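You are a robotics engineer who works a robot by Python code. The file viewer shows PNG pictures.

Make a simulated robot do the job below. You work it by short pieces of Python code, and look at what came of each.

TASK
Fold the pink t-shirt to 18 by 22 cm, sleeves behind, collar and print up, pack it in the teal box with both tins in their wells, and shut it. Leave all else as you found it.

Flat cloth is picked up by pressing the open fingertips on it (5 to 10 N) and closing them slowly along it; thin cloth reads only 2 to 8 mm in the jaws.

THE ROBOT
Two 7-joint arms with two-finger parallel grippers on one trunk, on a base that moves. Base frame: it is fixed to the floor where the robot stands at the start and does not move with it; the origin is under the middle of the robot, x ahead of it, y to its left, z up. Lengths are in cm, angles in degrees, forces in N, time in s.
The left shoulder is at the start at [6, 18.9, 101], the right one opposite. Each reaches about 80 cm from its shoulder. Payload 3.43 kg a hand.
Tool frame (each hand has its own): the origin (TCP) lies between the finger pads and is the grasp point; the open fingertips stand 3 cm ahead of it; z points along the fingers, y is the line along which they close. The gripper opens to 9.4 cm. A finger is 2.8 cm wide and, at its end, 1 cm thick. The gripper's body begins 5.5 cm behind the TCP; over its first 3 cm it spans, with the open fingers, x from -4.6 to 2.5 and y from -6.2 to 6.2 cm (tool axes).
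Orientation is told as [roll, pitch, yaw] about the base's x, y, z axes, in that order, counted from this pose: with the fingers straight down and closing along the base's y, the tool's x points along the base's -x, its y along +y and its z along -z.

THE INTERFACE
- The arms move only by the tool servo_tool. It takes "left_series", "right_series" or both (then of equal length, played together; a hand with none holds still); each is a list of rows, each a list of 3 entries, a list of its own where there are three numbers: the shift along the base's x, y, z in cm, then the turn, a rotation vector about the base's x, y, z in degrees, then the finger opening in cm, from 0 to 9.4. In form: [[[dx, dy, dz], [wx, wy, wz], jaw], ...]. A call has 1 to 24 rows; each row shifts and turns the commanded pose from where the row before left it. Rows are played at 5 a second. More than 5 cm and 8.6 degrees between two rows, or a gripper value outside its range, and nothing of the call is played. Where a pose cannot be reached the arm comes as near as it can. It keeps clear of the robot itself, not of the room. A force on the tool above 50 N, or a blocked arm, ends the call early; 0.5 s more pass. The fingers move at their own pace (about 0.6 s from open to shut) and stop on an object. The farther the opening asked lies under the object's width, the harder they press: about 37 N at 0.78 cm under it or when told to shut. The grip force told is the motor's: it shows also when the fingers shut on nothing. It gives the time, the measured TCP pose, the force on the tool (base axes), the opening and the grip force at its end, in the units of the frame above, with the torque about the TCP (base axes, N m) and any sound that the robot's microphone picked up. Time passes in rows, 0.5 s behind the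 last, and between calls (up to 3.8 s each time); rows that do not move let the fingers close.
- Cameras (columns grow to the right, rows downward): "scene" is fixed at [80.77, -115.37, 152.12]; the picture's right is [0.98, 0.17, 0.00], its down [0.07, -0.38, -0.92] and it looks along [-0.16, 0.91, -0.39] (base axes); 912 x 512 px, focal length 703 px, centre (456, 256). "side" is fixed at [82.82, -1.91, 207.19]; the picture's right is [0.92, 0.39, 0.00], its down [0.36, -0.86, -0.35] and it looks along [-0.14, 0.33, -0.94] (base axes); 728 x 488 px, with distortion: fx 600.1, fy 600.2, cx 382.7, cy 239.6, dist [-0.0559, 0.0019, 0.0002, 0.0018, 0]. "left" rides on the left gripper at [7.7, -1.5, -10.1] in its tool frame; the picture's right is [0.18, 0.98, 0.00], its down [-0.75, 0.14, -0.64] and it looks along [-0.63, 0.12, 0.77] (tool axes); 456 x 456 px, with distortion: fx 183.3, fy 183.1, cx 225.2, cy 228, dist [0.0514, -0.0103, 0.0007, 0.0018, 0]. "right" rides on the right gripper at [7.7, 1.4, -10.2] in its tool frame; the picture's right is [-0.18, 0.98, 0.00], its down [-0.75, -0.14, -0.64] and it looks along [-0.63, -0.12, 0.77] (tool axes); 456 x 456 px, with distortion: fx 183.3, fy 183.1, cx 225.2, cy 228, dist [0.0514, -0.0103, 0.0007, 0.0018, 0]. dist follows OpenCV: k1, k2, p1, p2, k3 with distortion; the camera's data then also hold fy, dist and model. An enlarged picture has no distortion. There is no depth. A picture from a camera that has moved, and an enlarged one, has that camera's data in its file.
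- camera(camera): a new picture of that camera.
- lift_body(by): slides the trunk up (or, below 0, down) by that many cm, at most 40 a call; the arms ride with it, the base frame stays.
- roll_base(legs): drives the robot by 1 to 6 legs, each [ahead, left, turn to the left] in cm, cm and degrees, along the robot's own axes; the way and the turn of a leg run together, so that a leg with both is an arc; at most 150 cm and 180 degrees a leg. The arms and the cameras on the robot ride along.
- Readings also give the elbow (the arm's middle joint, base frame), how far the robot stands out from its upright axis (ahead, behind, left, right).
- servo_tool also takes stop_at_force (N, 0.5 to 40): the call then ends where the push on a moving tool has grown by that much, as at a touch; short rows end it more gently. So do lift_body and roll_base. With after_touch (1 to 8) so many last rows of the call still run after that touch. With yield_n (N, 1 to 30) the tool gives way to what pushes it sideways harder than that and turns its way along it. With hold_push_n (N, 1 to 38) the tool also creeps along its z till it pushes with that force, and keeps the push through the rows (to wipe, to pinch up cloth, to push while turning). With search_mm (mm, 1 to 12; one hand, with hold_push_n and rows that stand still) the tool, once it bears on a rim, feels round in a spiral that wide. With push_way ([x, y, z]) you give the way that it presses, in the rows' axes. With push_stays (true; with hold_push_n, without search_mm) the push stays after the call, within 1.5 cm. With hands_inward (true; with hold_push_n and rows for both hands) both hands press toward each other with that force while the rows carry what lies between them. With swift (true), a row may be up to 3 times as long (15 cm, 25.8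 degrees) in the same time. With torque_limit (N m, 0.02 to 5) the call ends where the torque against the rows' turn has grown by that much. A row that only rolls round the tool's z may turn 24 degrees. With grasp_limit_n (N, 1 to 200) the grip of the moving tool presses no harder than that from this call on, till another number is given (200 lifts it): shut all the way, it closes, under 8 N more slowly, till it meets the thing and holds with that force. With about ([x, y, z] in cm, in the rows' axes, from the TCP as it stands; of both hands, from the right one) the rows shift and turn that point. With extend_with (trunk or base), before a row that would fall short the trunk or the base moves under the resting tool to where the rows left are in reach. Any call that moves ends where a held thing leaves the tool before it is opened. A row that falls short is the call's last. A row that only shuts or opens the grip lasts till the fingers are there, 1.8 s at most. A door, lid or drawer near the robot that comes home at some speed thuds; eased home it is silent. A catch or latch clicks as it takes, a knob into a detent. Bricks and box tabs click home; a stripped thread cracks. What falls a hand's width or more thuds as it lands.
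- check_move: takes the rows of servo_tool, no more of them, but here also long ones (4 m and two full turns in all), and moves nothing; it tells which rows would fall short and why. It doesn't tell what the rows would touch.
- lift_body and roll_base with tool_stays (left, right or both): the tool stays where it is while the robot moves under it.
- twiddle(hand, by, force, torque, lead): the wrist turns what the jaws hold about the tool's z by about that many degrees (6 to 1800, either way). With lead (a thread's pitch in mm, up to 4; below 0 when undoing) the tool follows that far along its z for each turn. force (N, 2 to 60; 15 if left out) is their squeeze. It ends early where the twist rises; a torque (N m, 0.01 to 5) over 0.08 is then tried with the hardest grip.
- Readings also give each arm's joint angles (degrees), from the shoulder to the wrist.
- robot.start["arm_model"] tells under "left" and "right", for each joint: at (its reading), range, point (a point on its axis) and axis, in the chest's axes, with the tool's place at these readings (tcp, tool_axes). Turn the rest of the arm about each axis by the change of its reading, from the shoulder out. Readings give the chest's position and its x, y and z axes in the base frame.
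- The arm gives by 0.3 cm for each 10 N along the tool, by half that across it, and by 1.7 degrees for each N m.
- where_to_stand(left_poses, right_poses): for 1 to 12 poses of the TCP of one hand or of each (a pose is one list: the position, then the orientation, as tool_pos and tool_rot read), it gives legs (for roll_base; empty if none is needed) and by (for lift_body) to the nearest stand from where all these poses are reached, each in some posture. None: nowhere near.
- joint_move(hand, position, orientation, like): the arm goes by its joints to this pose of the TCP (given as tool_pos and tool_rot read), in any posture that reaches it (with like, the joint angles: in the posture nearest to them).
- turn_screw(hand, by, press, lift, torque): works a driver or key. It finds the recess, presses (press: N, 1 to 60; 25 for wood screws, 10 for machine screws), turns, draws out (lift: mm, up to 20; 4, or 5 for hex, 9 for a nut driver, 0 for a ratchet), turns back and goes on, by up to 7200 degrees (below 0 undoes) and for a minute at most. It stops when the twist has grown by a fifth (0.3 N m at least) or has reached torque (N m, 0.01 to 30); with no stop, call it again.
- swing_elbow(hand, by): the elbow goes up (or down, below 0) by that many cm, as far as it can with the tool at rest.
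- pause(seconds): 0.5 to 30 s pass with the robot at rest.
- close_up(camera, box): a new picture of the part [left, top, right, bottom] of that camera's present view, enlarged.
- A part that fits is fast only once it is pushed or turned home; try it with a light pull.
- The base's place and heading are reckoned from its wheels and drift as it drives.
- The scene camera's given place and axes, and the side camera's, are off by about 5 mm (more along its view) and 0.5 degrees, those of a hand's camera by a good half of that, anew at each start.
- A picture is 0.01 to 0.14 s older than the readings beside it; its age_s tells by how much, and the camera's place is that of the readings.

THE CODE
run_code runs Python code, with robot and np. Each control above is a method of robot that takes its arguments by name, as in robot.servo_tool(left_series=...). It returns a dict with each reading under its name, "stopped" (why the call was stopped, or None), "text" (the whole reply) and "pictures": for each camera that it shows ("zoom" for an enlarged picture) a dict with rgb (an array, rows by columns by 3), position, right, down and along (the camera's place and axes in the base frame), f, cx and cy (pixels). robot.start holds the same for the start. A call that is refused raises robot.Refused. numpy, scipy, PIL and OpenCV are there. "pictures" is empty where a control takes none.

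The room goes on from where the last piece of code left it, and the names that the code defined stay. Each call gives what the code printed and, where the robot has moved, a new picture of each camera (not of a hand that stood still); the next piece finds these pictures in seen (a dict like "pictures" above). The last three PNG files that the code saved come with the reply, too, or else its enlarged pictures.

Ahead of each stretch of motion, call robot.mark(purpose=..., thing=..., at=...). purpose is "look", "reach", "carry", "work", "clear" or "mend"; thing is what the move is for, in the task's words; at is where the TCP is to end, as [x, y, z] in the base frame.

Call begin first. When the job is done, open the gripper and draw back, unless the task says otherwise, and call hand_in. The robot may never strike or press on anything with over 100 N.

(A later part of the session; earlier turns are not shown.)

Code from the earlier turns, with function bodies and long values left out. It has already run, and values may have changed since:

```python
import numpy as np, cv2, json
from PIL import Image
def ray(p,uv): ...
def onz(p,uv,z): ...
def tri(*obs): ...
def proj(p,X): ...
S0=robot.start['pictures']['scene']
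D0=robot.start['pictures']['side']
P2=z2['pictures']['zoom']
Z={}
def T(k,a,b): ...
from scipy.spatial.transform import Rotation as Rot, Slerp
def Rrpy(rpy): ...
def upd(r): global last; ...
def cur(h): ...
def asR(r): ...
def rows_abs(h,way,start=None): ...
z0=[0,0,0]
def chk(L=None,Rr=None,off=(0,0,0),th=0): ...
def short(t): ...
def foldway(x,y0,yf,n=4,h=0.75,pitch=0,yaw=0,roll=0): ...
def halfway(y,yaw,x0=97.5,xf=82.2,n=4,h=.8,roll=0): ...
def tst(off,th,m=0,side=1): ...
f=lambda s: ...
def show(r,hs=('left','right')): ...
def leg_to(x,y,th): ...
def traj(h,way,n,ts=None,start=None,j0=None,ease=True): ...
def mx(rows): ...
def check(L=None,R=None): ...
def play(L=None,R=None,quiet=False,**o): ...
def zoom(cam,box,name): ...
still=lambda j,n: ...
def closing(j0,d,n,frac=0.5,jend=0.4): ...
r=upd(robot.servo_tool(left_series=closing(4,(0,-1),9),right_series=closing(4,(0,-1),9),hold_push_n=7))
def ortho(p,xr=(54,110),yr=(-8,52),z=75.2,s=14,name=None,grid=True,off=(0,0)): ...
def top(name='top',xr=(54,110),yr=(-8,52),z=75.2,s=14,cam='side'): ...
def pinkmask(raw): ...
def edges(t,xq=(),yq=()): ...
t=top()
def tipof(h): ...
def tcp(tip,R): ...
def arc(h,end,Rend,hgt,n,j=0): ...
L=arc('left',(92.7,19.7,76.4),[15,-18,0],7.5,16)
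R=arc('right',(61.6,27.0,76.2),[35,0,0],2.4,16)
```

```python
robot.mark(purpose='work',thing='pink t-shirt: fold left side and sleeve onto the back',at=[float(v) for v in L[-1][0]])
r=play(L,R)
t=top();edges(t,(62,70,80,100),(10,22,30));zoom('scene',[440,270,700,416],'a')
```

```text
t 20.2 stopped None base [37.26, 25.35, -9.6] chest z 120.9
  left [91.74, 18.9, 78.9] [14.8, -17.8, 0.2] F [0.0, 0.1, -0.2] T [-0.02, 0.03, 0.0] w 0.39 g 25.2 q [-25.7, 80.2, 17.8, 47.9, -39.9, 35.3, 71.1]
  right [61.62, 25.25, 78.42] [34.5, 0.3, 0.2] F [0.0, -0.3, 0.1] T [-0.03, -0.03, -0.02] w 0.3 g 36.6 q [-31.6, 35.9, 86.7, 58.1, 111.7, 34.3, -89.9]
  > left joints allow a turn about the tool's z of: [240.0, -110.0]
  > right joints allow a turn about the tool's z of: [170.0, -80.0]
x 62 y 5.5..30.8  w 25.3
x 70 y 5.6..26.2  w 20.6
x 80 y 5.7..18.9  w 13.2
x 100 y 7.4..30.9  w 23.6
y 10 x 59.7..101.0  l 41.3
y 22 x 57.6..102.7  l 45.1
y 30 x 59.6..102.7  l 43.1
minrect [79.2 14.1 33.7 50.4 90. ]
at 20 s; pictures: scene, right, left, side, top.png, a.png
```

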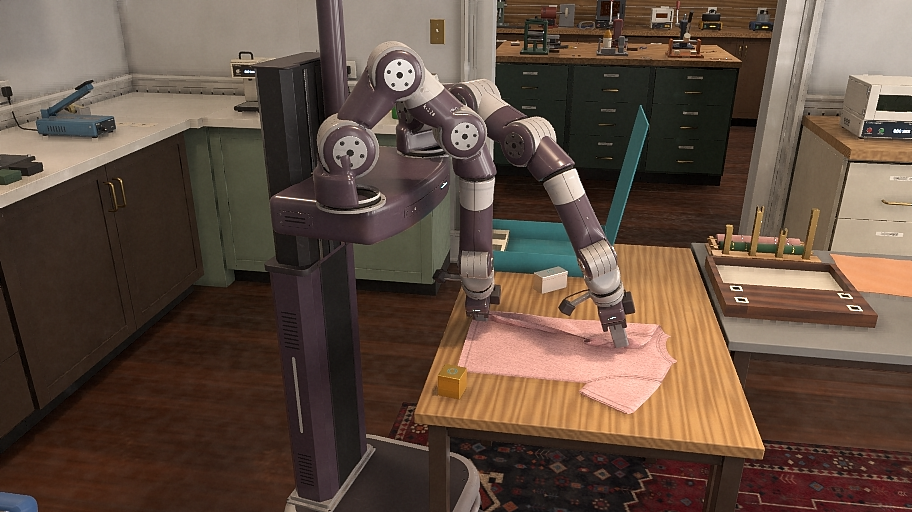

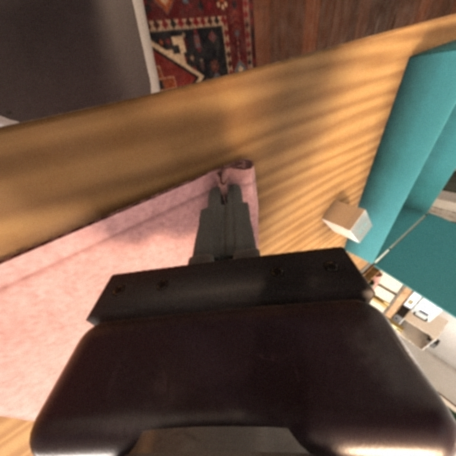

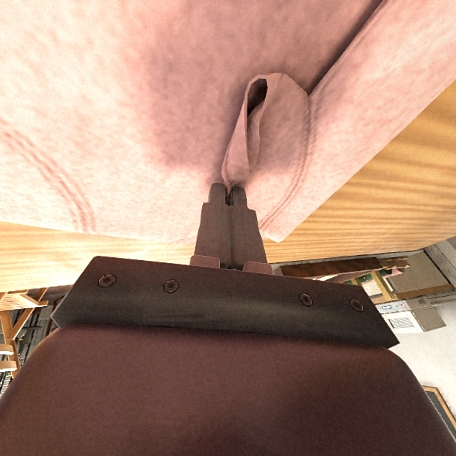

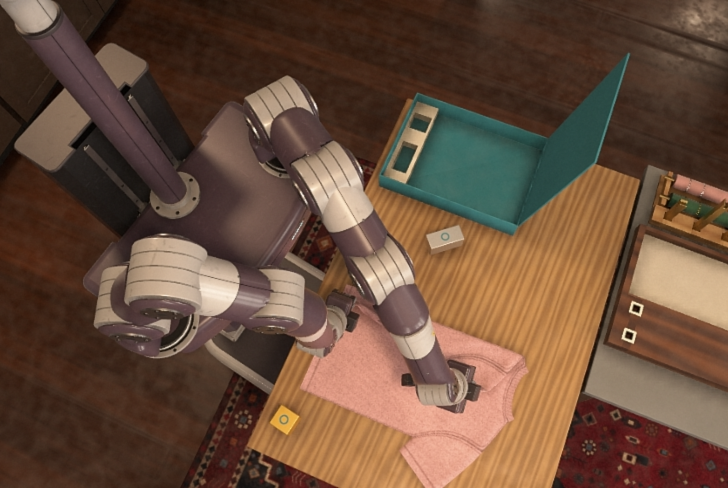

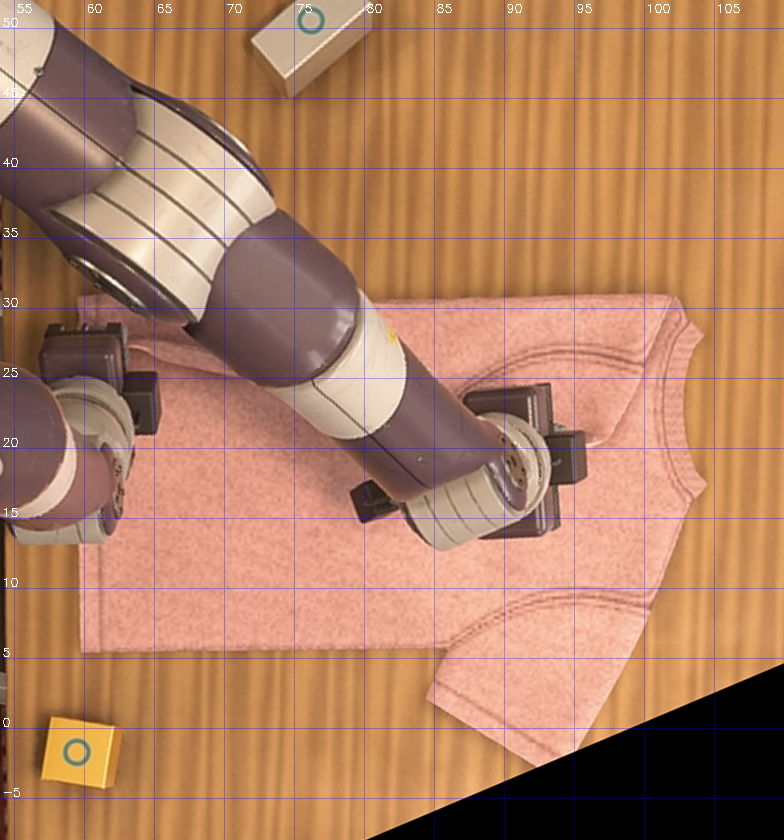

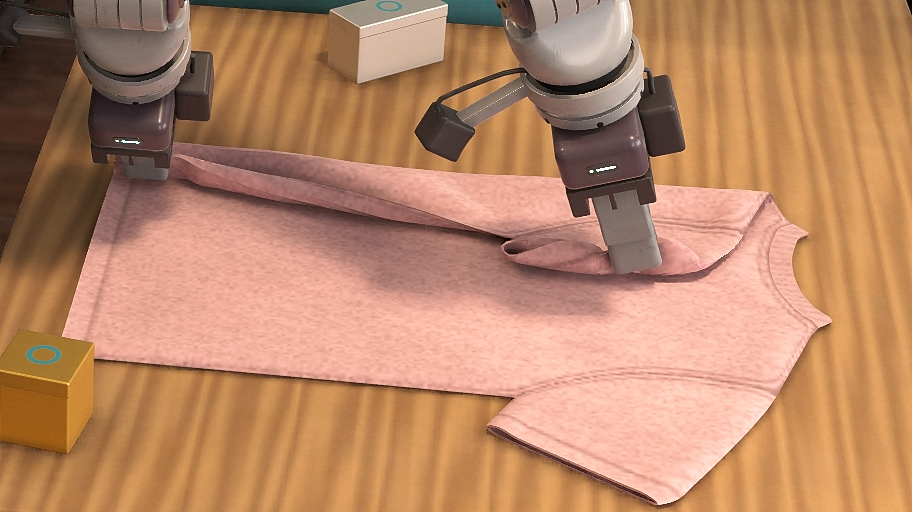

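```python
pl,Rl=cur('left');pr,Rr_=cur('right')
L=traj('left',[(pl+[0,-1.2,0.4],Rl,2.6),(pl+[0,-4.5,1.3],Rl,3.2),(pl+[-2,-6,8],[8,-15,0],4)],11,ts=[.3,.62,1],ease=False)
R=traj('right',[(pr+[0,-1.1,0.8],Rr_,2.6),(pr+[0,-4.2,1.8],Rr_,3.2),(pr+[1,-12,8],[20,0,0],4)],11,ts=[.3,.62,1],ease=False)
check(L,R)
robot.mark(purpose='clear',thing='pink t-shirt',at=[float(v) for v in L[-1][0]])
r=play(L,R)
t=top();zoom('scene',[440,270,700,416],'a')
```

```text
{'left_series': (np.float64(2.36), np.float64(1.77)), 'right_series': (np.float64(3.1), np.float64(3.47))} every row is in reach
t 23.9 stopped None base [37.26, 25.35, -9.6] chest z 121.29
  left [89.68, 12.78, 86.9] [8.1, -15.2, 0.1] F [0.1, -0.1, -0.2] T [0.01, 0.0, 0.01] w 4.07 g 0.0 q [-29.9, 67.2, 17.8, 57.1, -27.5, 34.6, 63.0]
  right [62.56, 13.17, 86.35] [20.5, -0.3, 0.0] F [0.1, 0.1, 0.1] T [-0.01, 0.01, 0.01] w 4.12 g 0.1 q [-13.1, 16.3, 75.4, 89.6, 96.6, 20.2, -93.3]
  > left joints allow a turn about the tool's z of: [230.0, -110.0]
  > right joints allow a turn about the tool's z of: [310.0, -100.0]
at 24 s; pictures: scene, right, left, side, top.png, a.png
```

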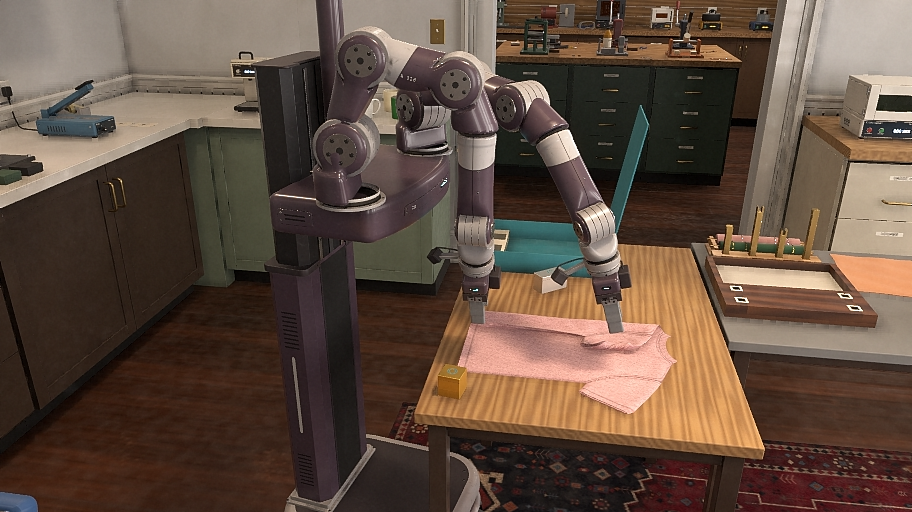

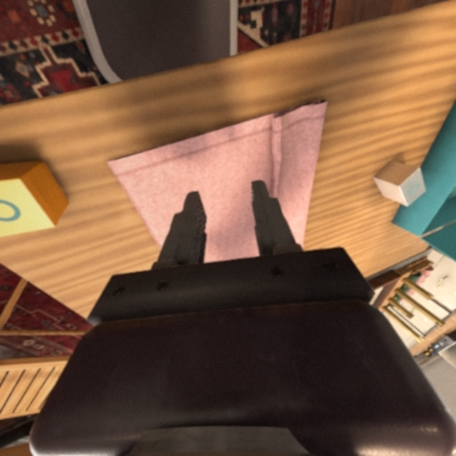

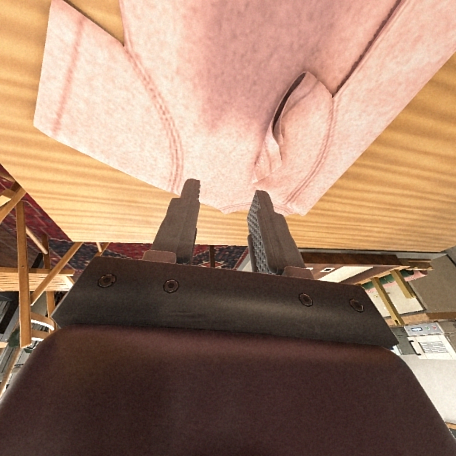

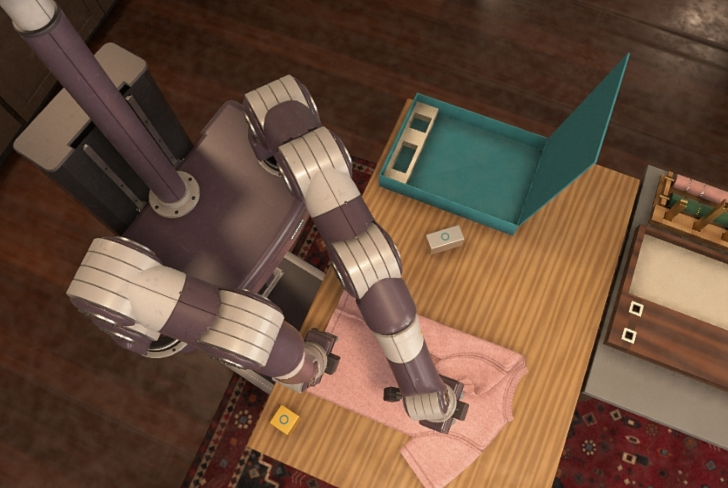

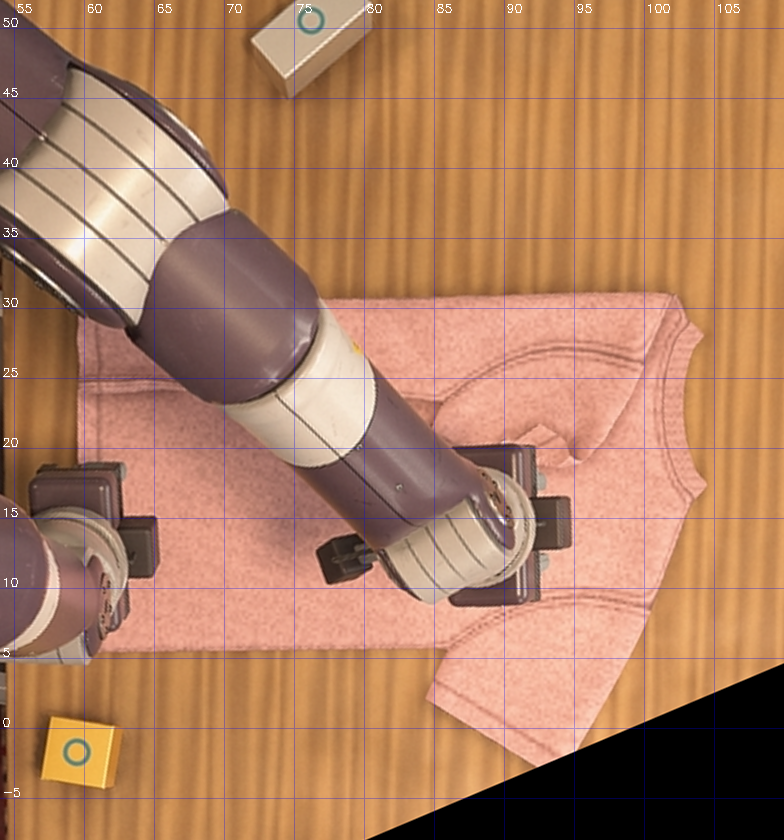

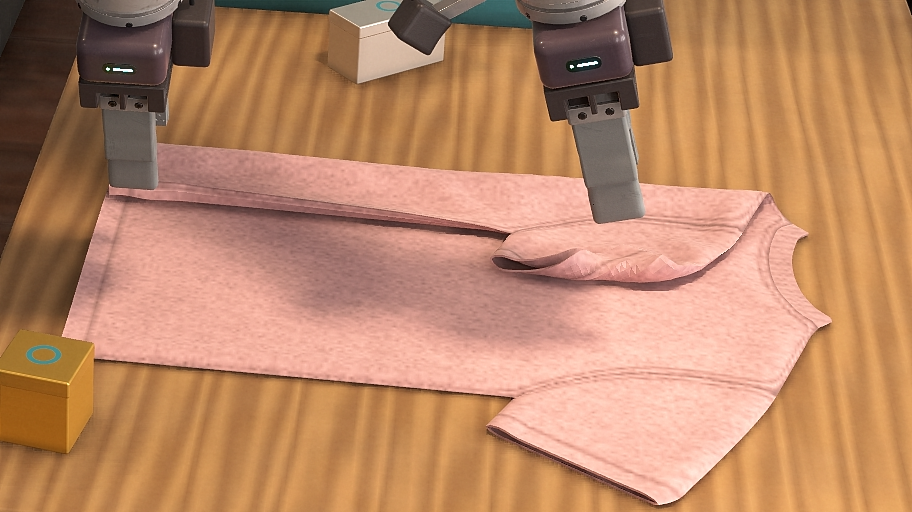

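```python
zoom('scene',[560,305,680,372],'a');zoom('left',[200,40,370,210],'b');zoom('right',[230,70,350,190],'c')
```

```text
at 24 s; pictures: a.png, b.png, c.png
```

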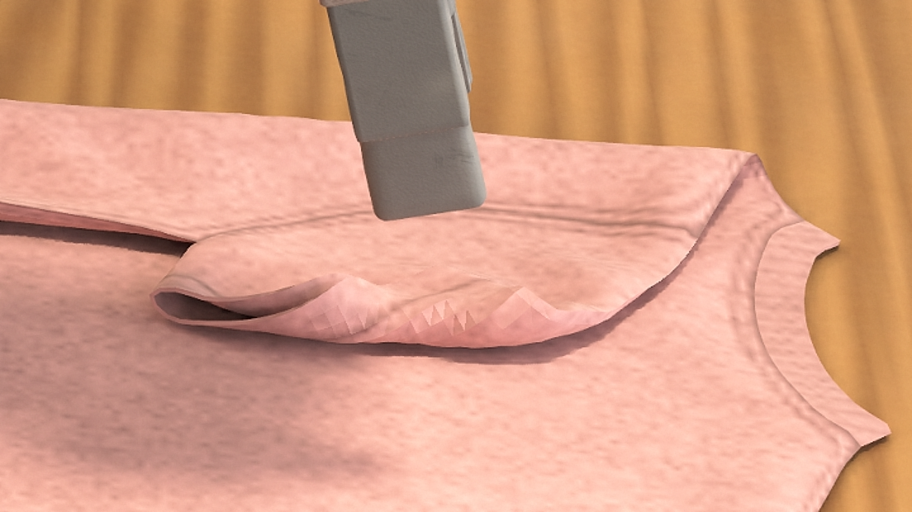

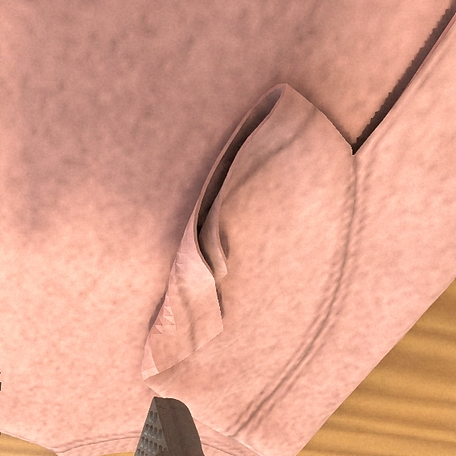

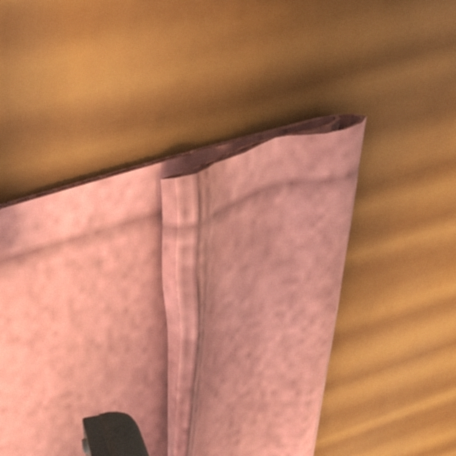

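```python
robot.mark(purpose='reach',thing='pink t-shirt: right sleeve and right hem corner',at=[93.3,-1,78])
r=upd(robot.roll_base(legs=[leg_to(37.6,19.3,9)]));show(r)
La=traj('left',[((76,24,88),[0,-5,5],4),((65,14,85),z0,4),((61.6,6.9,81),z0,4)],18,ts=[.45,.78,1])
Ra=traj('right',[((72,2,88),[5,0,8],4),((86,-3,86),z0,4),((93.2,-2.0,81),z0,4)],18,ts=[.35,.7,1])
check(La,Ra)
F=[((93.2,-2,77.6),z0,4)]+foldway(93.2,-0.3,12.4,pitch=-18,roll=-30)
N=[((61.6,6.5,77.6),z0,4)]+foldway(61.6,8.3,12.4,roll=-35)
check(La+N,Ra+F)
```

```text
t 25.9 stopped None base [37.61, 18.98, 8.7] chest z 121.33
  left [91.02, 24.3, 86.89] [8.1, -15.0, 18.5] F [-0.2, 0.0, -0.1] T [0.01, -0.03, -0.01] w 4.07 g 0.1 q [-31.4, 69.2, 16.4, 54.8, -27.2, 37.4, 63.3]
  right [65.21, 16.03, 86.4] [20.4, -0.2, 18.5] F [-0.2, 0.3, 0.2] T [-0.03, -0.02, -0.01] w 4.12 g 0.0 q [-9.6, 16.4, 75.9, 89.7, 94.9, 21.0, -95.2]
{'left_series': (np.float64(3.45), np.float64(2.81)), 'right_series': (np.float64(3.16), np.float64(3.44))} every row is in reach
{'left_series': (np.float64(3.45), np.float64(8.75)), 'right_series': (np.float64(9.48), np.float64(8.74))} right hand would fall short: row 24 (row 24: joint 6 at its end (1 is at the shoulder); short by 2.2 cm and 3.0 degrees; the last pose is in reach with the trunk moved by -30.0 cm; with extend_with the robot looks for a place from which the rows are in reach)
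at 26 s; pictures: scene, right, left, side
```

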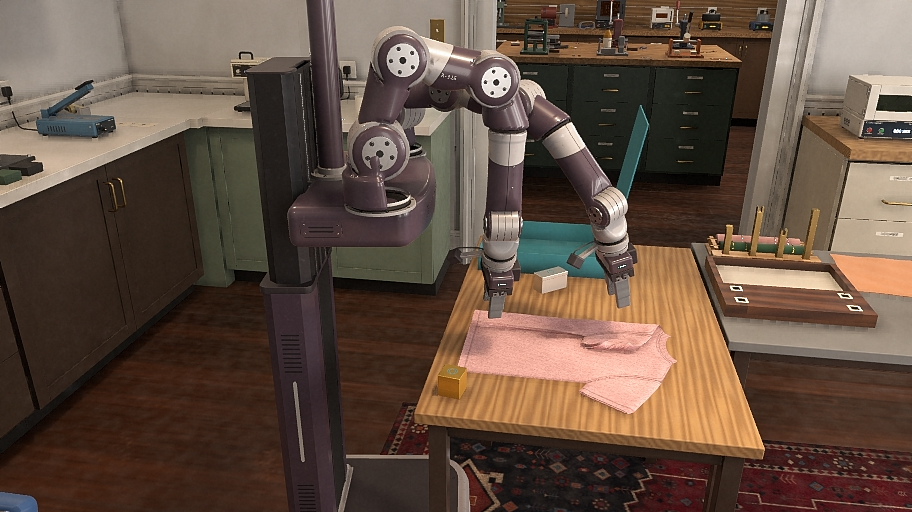

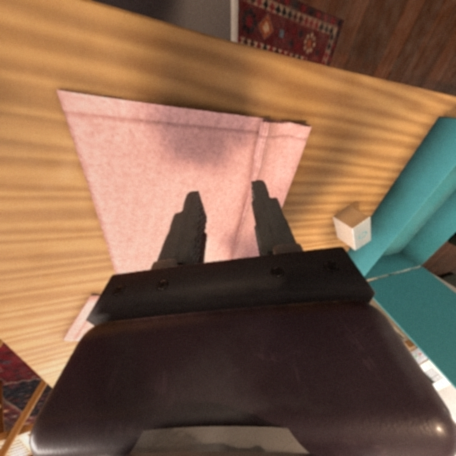

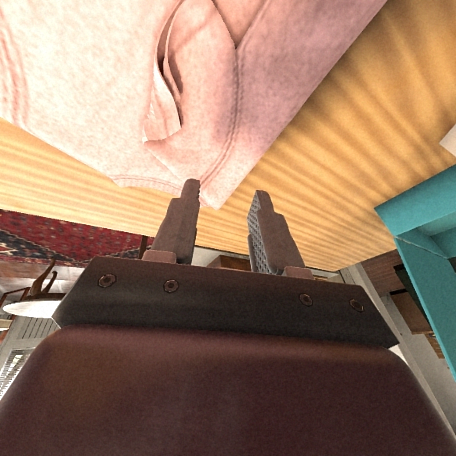

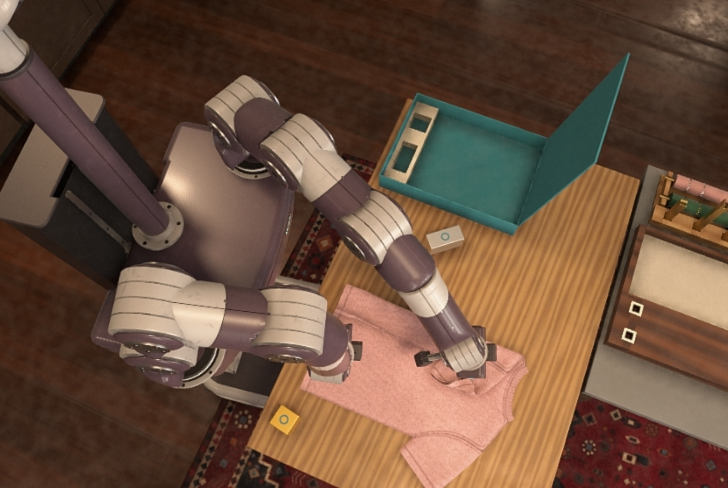

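```python
La=traj('left',[((76,24,88),[0,-5,5],4),((65,14,85),z0,4),((61.6,6.6,80.5),z0,4)],16,ts=[.45,.78,1])
Ra=traj('right',[((72,2,88),[5,0,8],4),((86,-3,86),z0,4),((93.2,-2.4,80.5),z0,4)],16,ts=[.35,.7,1])
r=play(La,Ra)
zoom('scene',[420,290,700,447],'a')
```

```text
t 30.6 stopped None base [37.61, 18.98, 8.7] chest z 121.46
  left [61.67, 6.35, 80.46] [0.2, 0.1, 0.1] F [0.0, 0.4, 0.2] T [-0.07, -0.01, -0.01] w 4.07 g 0.1 q [-65.5, 60.7, 27.7, 78.4, 0.6, 13.9, 56.1]
  right [93.26, -2.75, 80.46] [0.2, 0.1, 0.0] F [-0.4, 0.1, 0.2] T [-0.01, -0.05, 0.01] w 4.12 g 0.0 q [14.5, 88.5, -14.1, 78.2, 1.0, 28.0, -6.4]
  > left joints allow a turn about the tool's z of: [230.0, -110.0]
  > right joints allow a turn about the tool's z of: [170.0, -160.0]
at 31 s; pictures: scene, right, left, side, a.png
```

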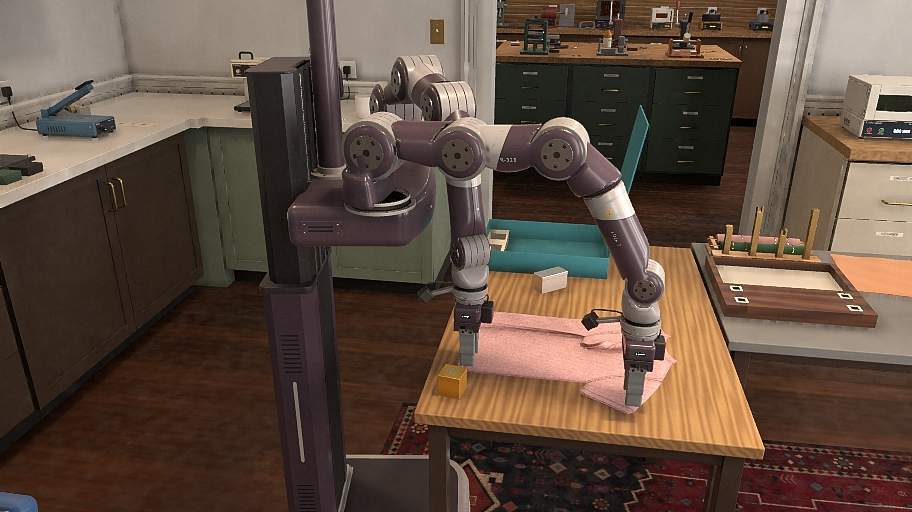

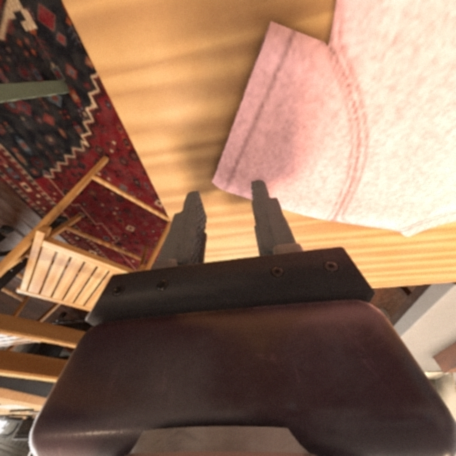

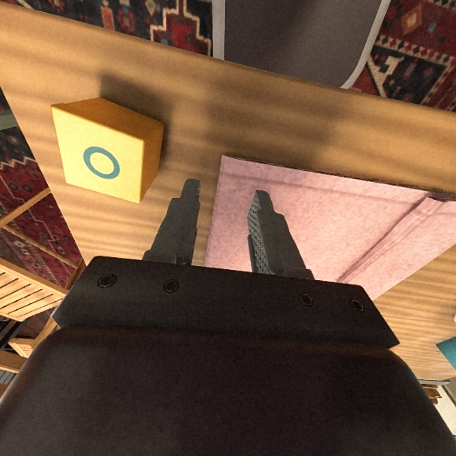

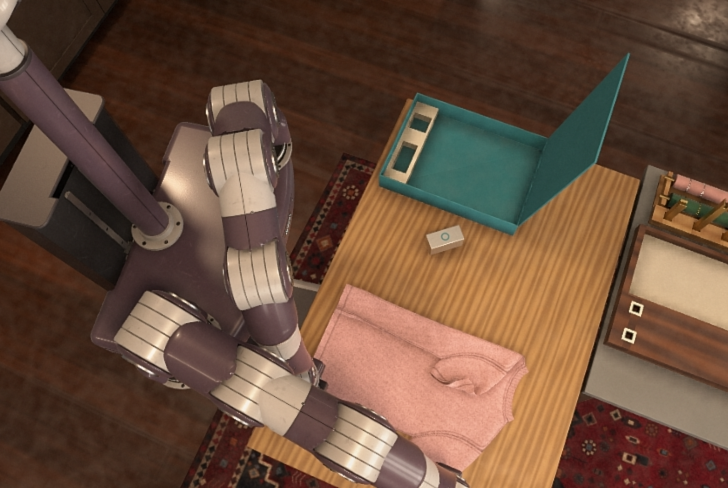

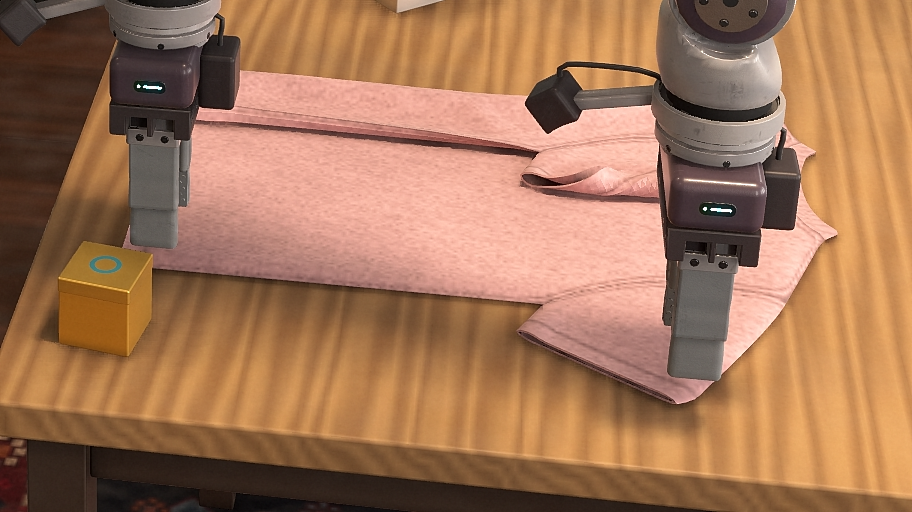

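```python
sl,sr=seen['left'],seen['right']
print('right cam: outer',onz(sr,(212,181),74.9),'inner',onz(sr,(271,21),74.9),'pit',onz(sr,(329,44),74.9),'sh',onz(sr,(334,221),74.9),'colR',onz(sr,(408,236),74.9))
print('left cam: hem corner',onz(sl,(222,155),74.9),'side',onz(sl,(205,262),74.9))
print('yellow',[onz(sl,p,79.0) for p in [(51,105),(145,138),(139,202),(66,182),(101,162)]])
t=top();edges(t,(62,70,80,90,100),(15,22,30))
```

```text
right cam: outer [92.73 -3.89 74.9 ] inner [84.01  1.59 74.9 ] pit [85.61  4.95 74.9 ] sh [99.73  7.89 74.9 ] colR [103.48  16.16  74.9 ]
left cam: hem corner [59.16  5.56 74.9 ] side [73.22  5.77 74.9 ]
yellow [array([57.08, -3.71, 79.  ]), array([57.73,  0.82, 79.  ]), array([62.28, -0.03, 79.  ]), array([61.58, -4.53, 79.  ]), array([59.7 , -1.98, 79.  ])]
x 62 y 7.3..31.0  w 23.7
x 70 y 7.0..30.7  w 23.7
x 80 y 6.0..30.6  w 24.6
x 90 y -3.7..30.9  w 34.6
x 100 y 1.1..31.1  w 30.0
y 15 x 55.4..102.9  l 47.5
y 22 x 59.6..102.7  l 43.1
y 30 x 59.6..102.7  l 43.1
minrect [79.2 12.6 36.9 50.4 90. ]
at 31 s; pictures: top.png
```

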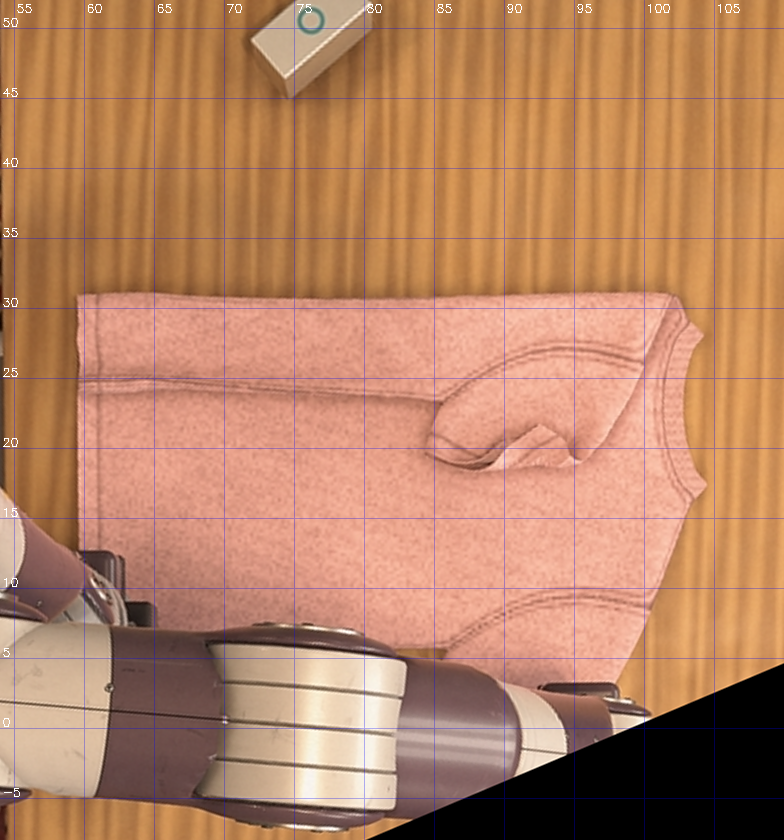

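```python
L=traj('left',[((61.3,7.05,78.0),z0,4)],4);R=traj('right',[((92.6,-2.4,78.0),z0,3.6)],4)
r=play(L,R,quiet=True)
r=upd(robot.servo_tool(left_series=still(4,4),right_series=still(3.6,4),hold_push_n=7));show(r)
def closing(j0,d,n,frac=0.5,jend=0.4):
    js=list(np.linspace(j0,jend,n+1));js[-1]=0;s=(j0-jend)/n*frac
    return [[[float(d[0]*s*(i<n)),float(d[1]*s*(i<n)),0],[0,0,0],float(j)] for i,j in enumerate(js)]+still(0,2)
robot.mark(purpose='work',thing='pink t-shirt: pinch right side',at=[92.6,-0.8,77.6])
r=upd(robot.servo_tool(left_series=closing(4,(0,1),8),right_series=closing(3.6,(0,1),8),hold_push_n=7));show(r)
jaw={'left':0,'right':0}
t=top();edges(t,(62,70,80,90,100),(15,22,30));zoom('left',[130,90,330,290],'b');zoom('right',[130,90,330,290],'c')
```

```text
t 33.0 stopped None base [37.61, 18.98, 8.7] chest z 121.5
  left [61.23, 7.08, 77.64] [-0.2, -0.1, 0.1] F [1.6, -0.7, 6.4] T [0.12, 0.04, -0.02] w 4.07 g 0.0 q [-65.3, 65.0, 28.5, 75.8, 1.3, 11.0, 55.2]
  right [92.65, -2.32, 77.54] [0.3, -0.1, 0.0] F [-2.1, 0.3, 7.2] T [0.19, 0.03, 0.04] w 3.52 g 0.3 q [14.2, 92.7, -13.1, 74.5, 1.2, 26.4, -6.4]
  > left joints allow a turn about the tool's z of: [220.0, -110.0]
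  > right joints allow a turn about the tool's z of: [170.0, -170.0]
t 35.7 stopped None base [37.61, 18.98, 8.7] chest z 121.48
  left [61.33, 8.7, 77.65] [-0.3, -0.2, 0.0] F [0.1, -0.9, 5.8] T [-0.03, 0.03, 0.01] w 0.39 g 37.0 q [-63.9, 63.6, 29.7, 78.7, 1.4, 8.3, 53.4]
  right [92.68, -0.73, 77.55] [-0.3, -0.2, 0.1] F [0.3, -0.5, 8.0] T [0.03, -0.02, -0.01] w 0.3 g 36.9 q [12.0, 92.2, -12.7, 75.1, 0.1, 25.8, -3.3]
  > left joints allow a turn about the tool's z of: [220.0, -120.0]
  > right joints allow a turn about the tool's z of: [170.0, -170.0]
x 62 y 10.4..30.9  w 20.5
x 70 y 8.8..30.7  w 21.9
x 80 y 8.4..30.6  w 22.3
x 90 y -1.0..30.8  w 31.8
x 100 y 7.4..30.9  w 23.6
y 15 x 56.7..102.8  l 46.1
y 22 x 59.6..102.7  l 43.1
y 30 x 59.4..102.6  l 43.3
minrect [79.1 13.8 34.4 50.3 90. ]
at 36 s; pictures: scene, right, left, side, top.png, b.png, c.png
```

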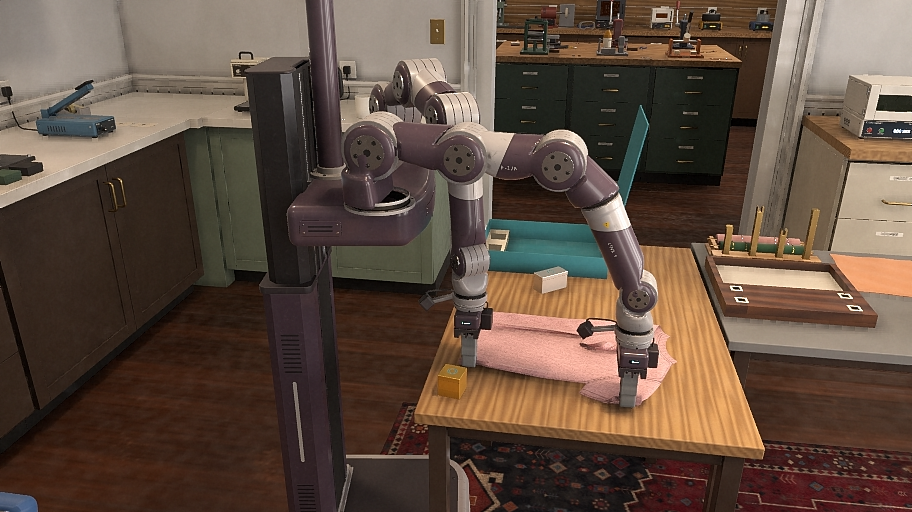

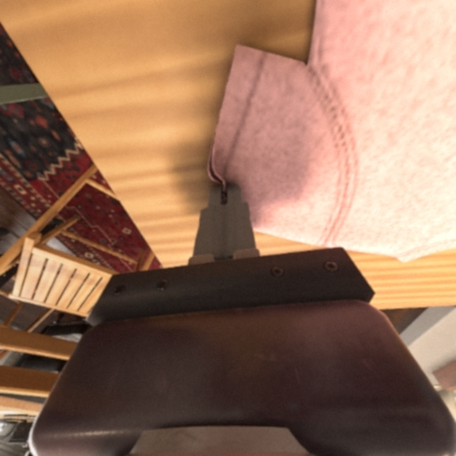

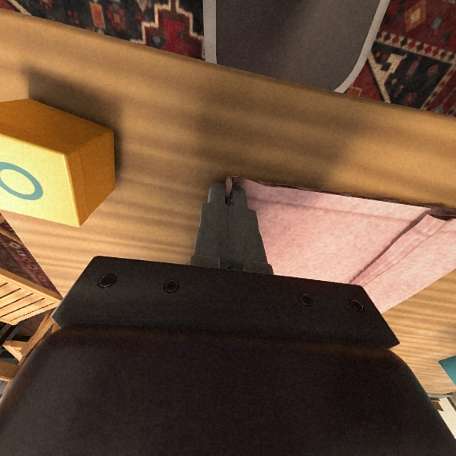

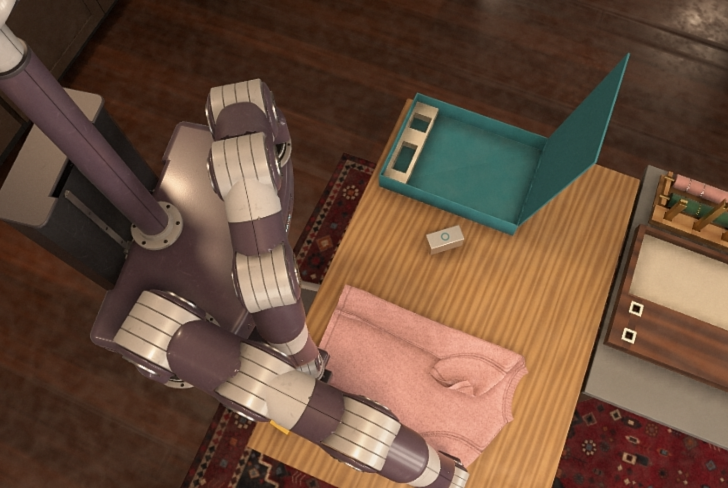

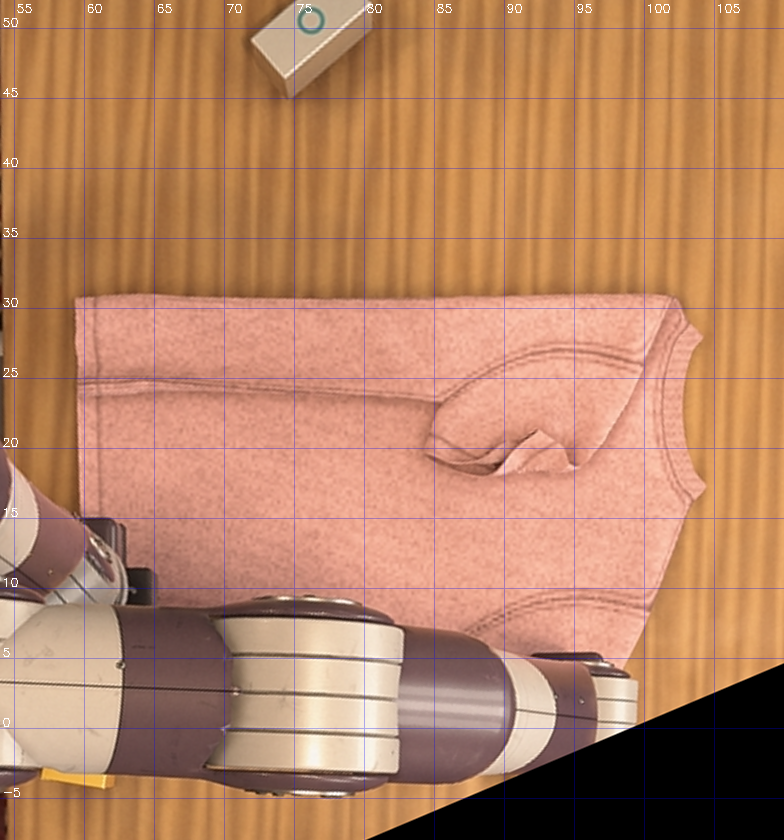

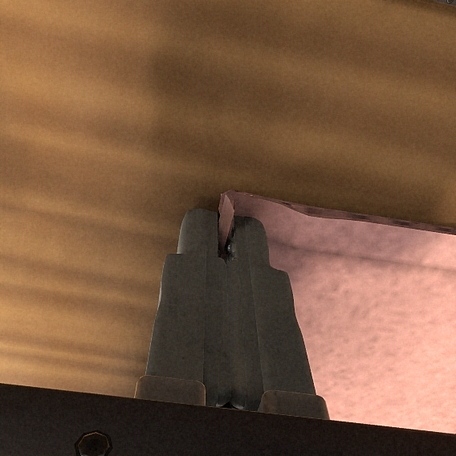

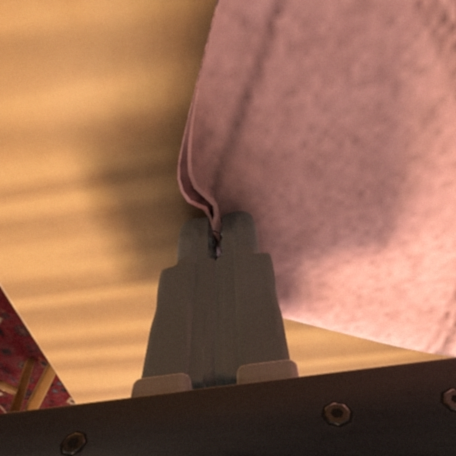

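```python
for rr in ([-25,-25,0],[-30,-28,0],[-20,-22,0]):
    L=arc('left',(61.3,16.3,76.1),[-35,0,0],2.4,16);R=arc('right',(92.7,24.4,77.0),rr,8.3,16)
    pl,Rl=L[-1][:2];pr,Rr_=R[-1][:2]
    check(L+[(pl+[0,4.2,1.8],Rl,3),(pl+[2,12,8],[-20,0,0],4)],R+[(pr+[0,3,1.3],Rr_,3),(pr+[-2,3,8],[-8,-20,0],4)])
```

```text
{'left_series': (np.float64(10.16), np.float64(15.0)), 'right_series': (np.float64(6.99), np.float64(17.71))} every row is in reach
{'left_series': (np.float64(10.16), np.float64(15.0)), 'right_series': (np.float64(6.99), np.float64(23.39))} right hand would fall short: row 17 (row 17: joint 6 at its end (1 is at the shoulder); short by 2.7 cm and 0.0 degrees; the last pose is in reach with the trunk moved by -10.0 cm; with extend_with the robot looks for a place from which the rows are in reach)
{'left_series': (np.float64(10.16), np.float64(15.0)), 'right_series': (np.float64(6.99), np.float64(12.16))} every row is in reach
at 36 s; pictures: scene, side
```

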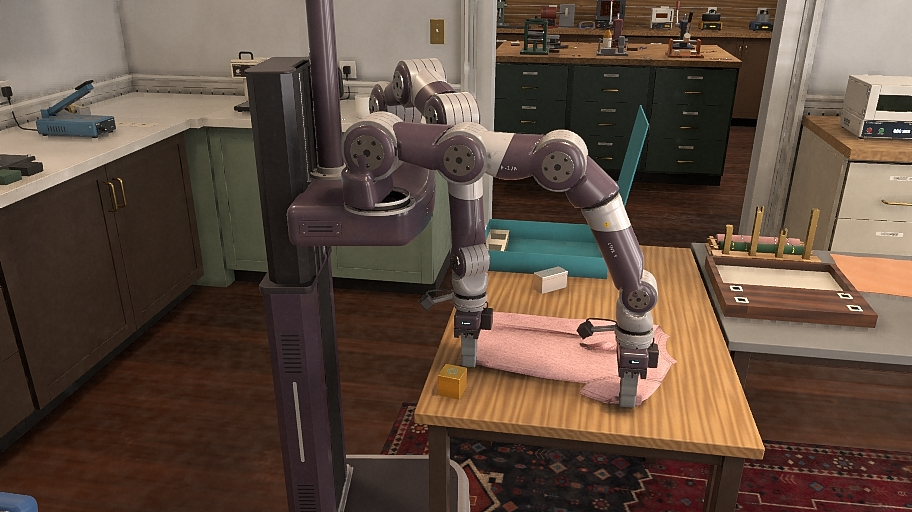

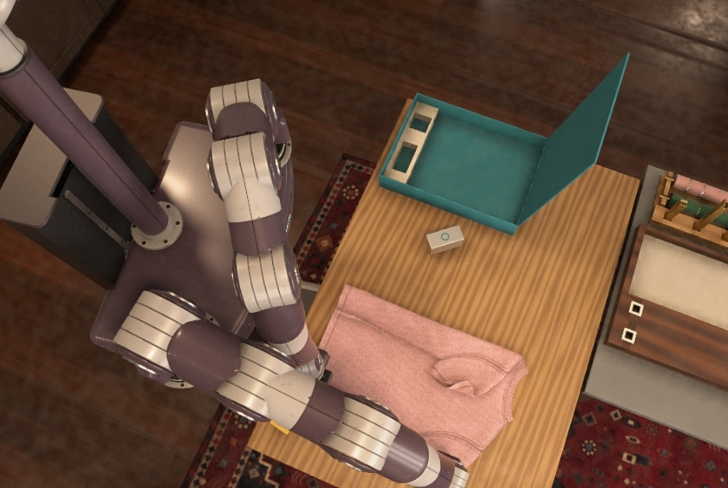

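```python
L=arc('left',(61.3,16.3,76.1),[-35,0,0],2.4,16);R=arc('right',(92.7,24.4,77.1),[-24,-24,0],8.3,16)
robot.mark(purpose='work',thing='pink t-shirt: fold right side and sleeve onto the back',at=[float(v) for v in R[-1][0]])
r=play(L,R)
t=top();edges(t,(62,70,80,90,100),(15,22,30));t2=top('a',cam='scene');edges(t2,(62,70,80,90,100))
```

```text
t 40.1 stopped None base [37.61, 18.98, 8.7] chest z 120.95
  left [61.31, 18.12, 78.33] [-34.6, -0.1, -0.3] F [-0.4, 0.3, 0.1] T [0.02, -0.02, 0.04] w 0.39 g 36.6 q [-33.2, 35.3, 88.5, 57.4, 114.9, 34.6, -91.2]
  right [91.54, 25.6, 79.3] [-23.5, -23.8, -0.1] F [0.1, 0.3, -0.3] T [-0.02, 0.0, 0.0] w 0.3 g 37.0 q [-30.9, 96.9, -12.1, 62.0, -50.5, 43.8, 85.6]
  > left joints allow a turn about the tool's z of: [80.0, -70.0]
  > right joints allow a turn about the tool's z of: [80.0, -250.0]
x 62 y 12.6..38.0  w 25.4
x 70 y 12.7..29.7  w 17.0
x 80 y 12.9..30.6  w 17.8
x 90 y 13.3..26.0  w 12.7
x 100 y 13.1..30.6  w 17.5
y 15 x 60.0..102.6  l 42.6
y 22 x 57.9..102.4  l 44.5
y 30 x 55.8..102.5  l 46.7
minrect [79.6 26.3 27.7 48.7 89.6]
x 62 y 13.4..18.4  w 5.0
x 70 y 12.9..32.8  w 19.9
x 80 y 12.9..32.4  w 19.6
x 90 y 13.6..32.6  w 19.1
x 100 y 13.2..32.4  w 19.2
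minrect [82.  22.8 20.1 44.2 89.5]
at 40 s; pictures: scene, right, left, side, top.png, a.png
```

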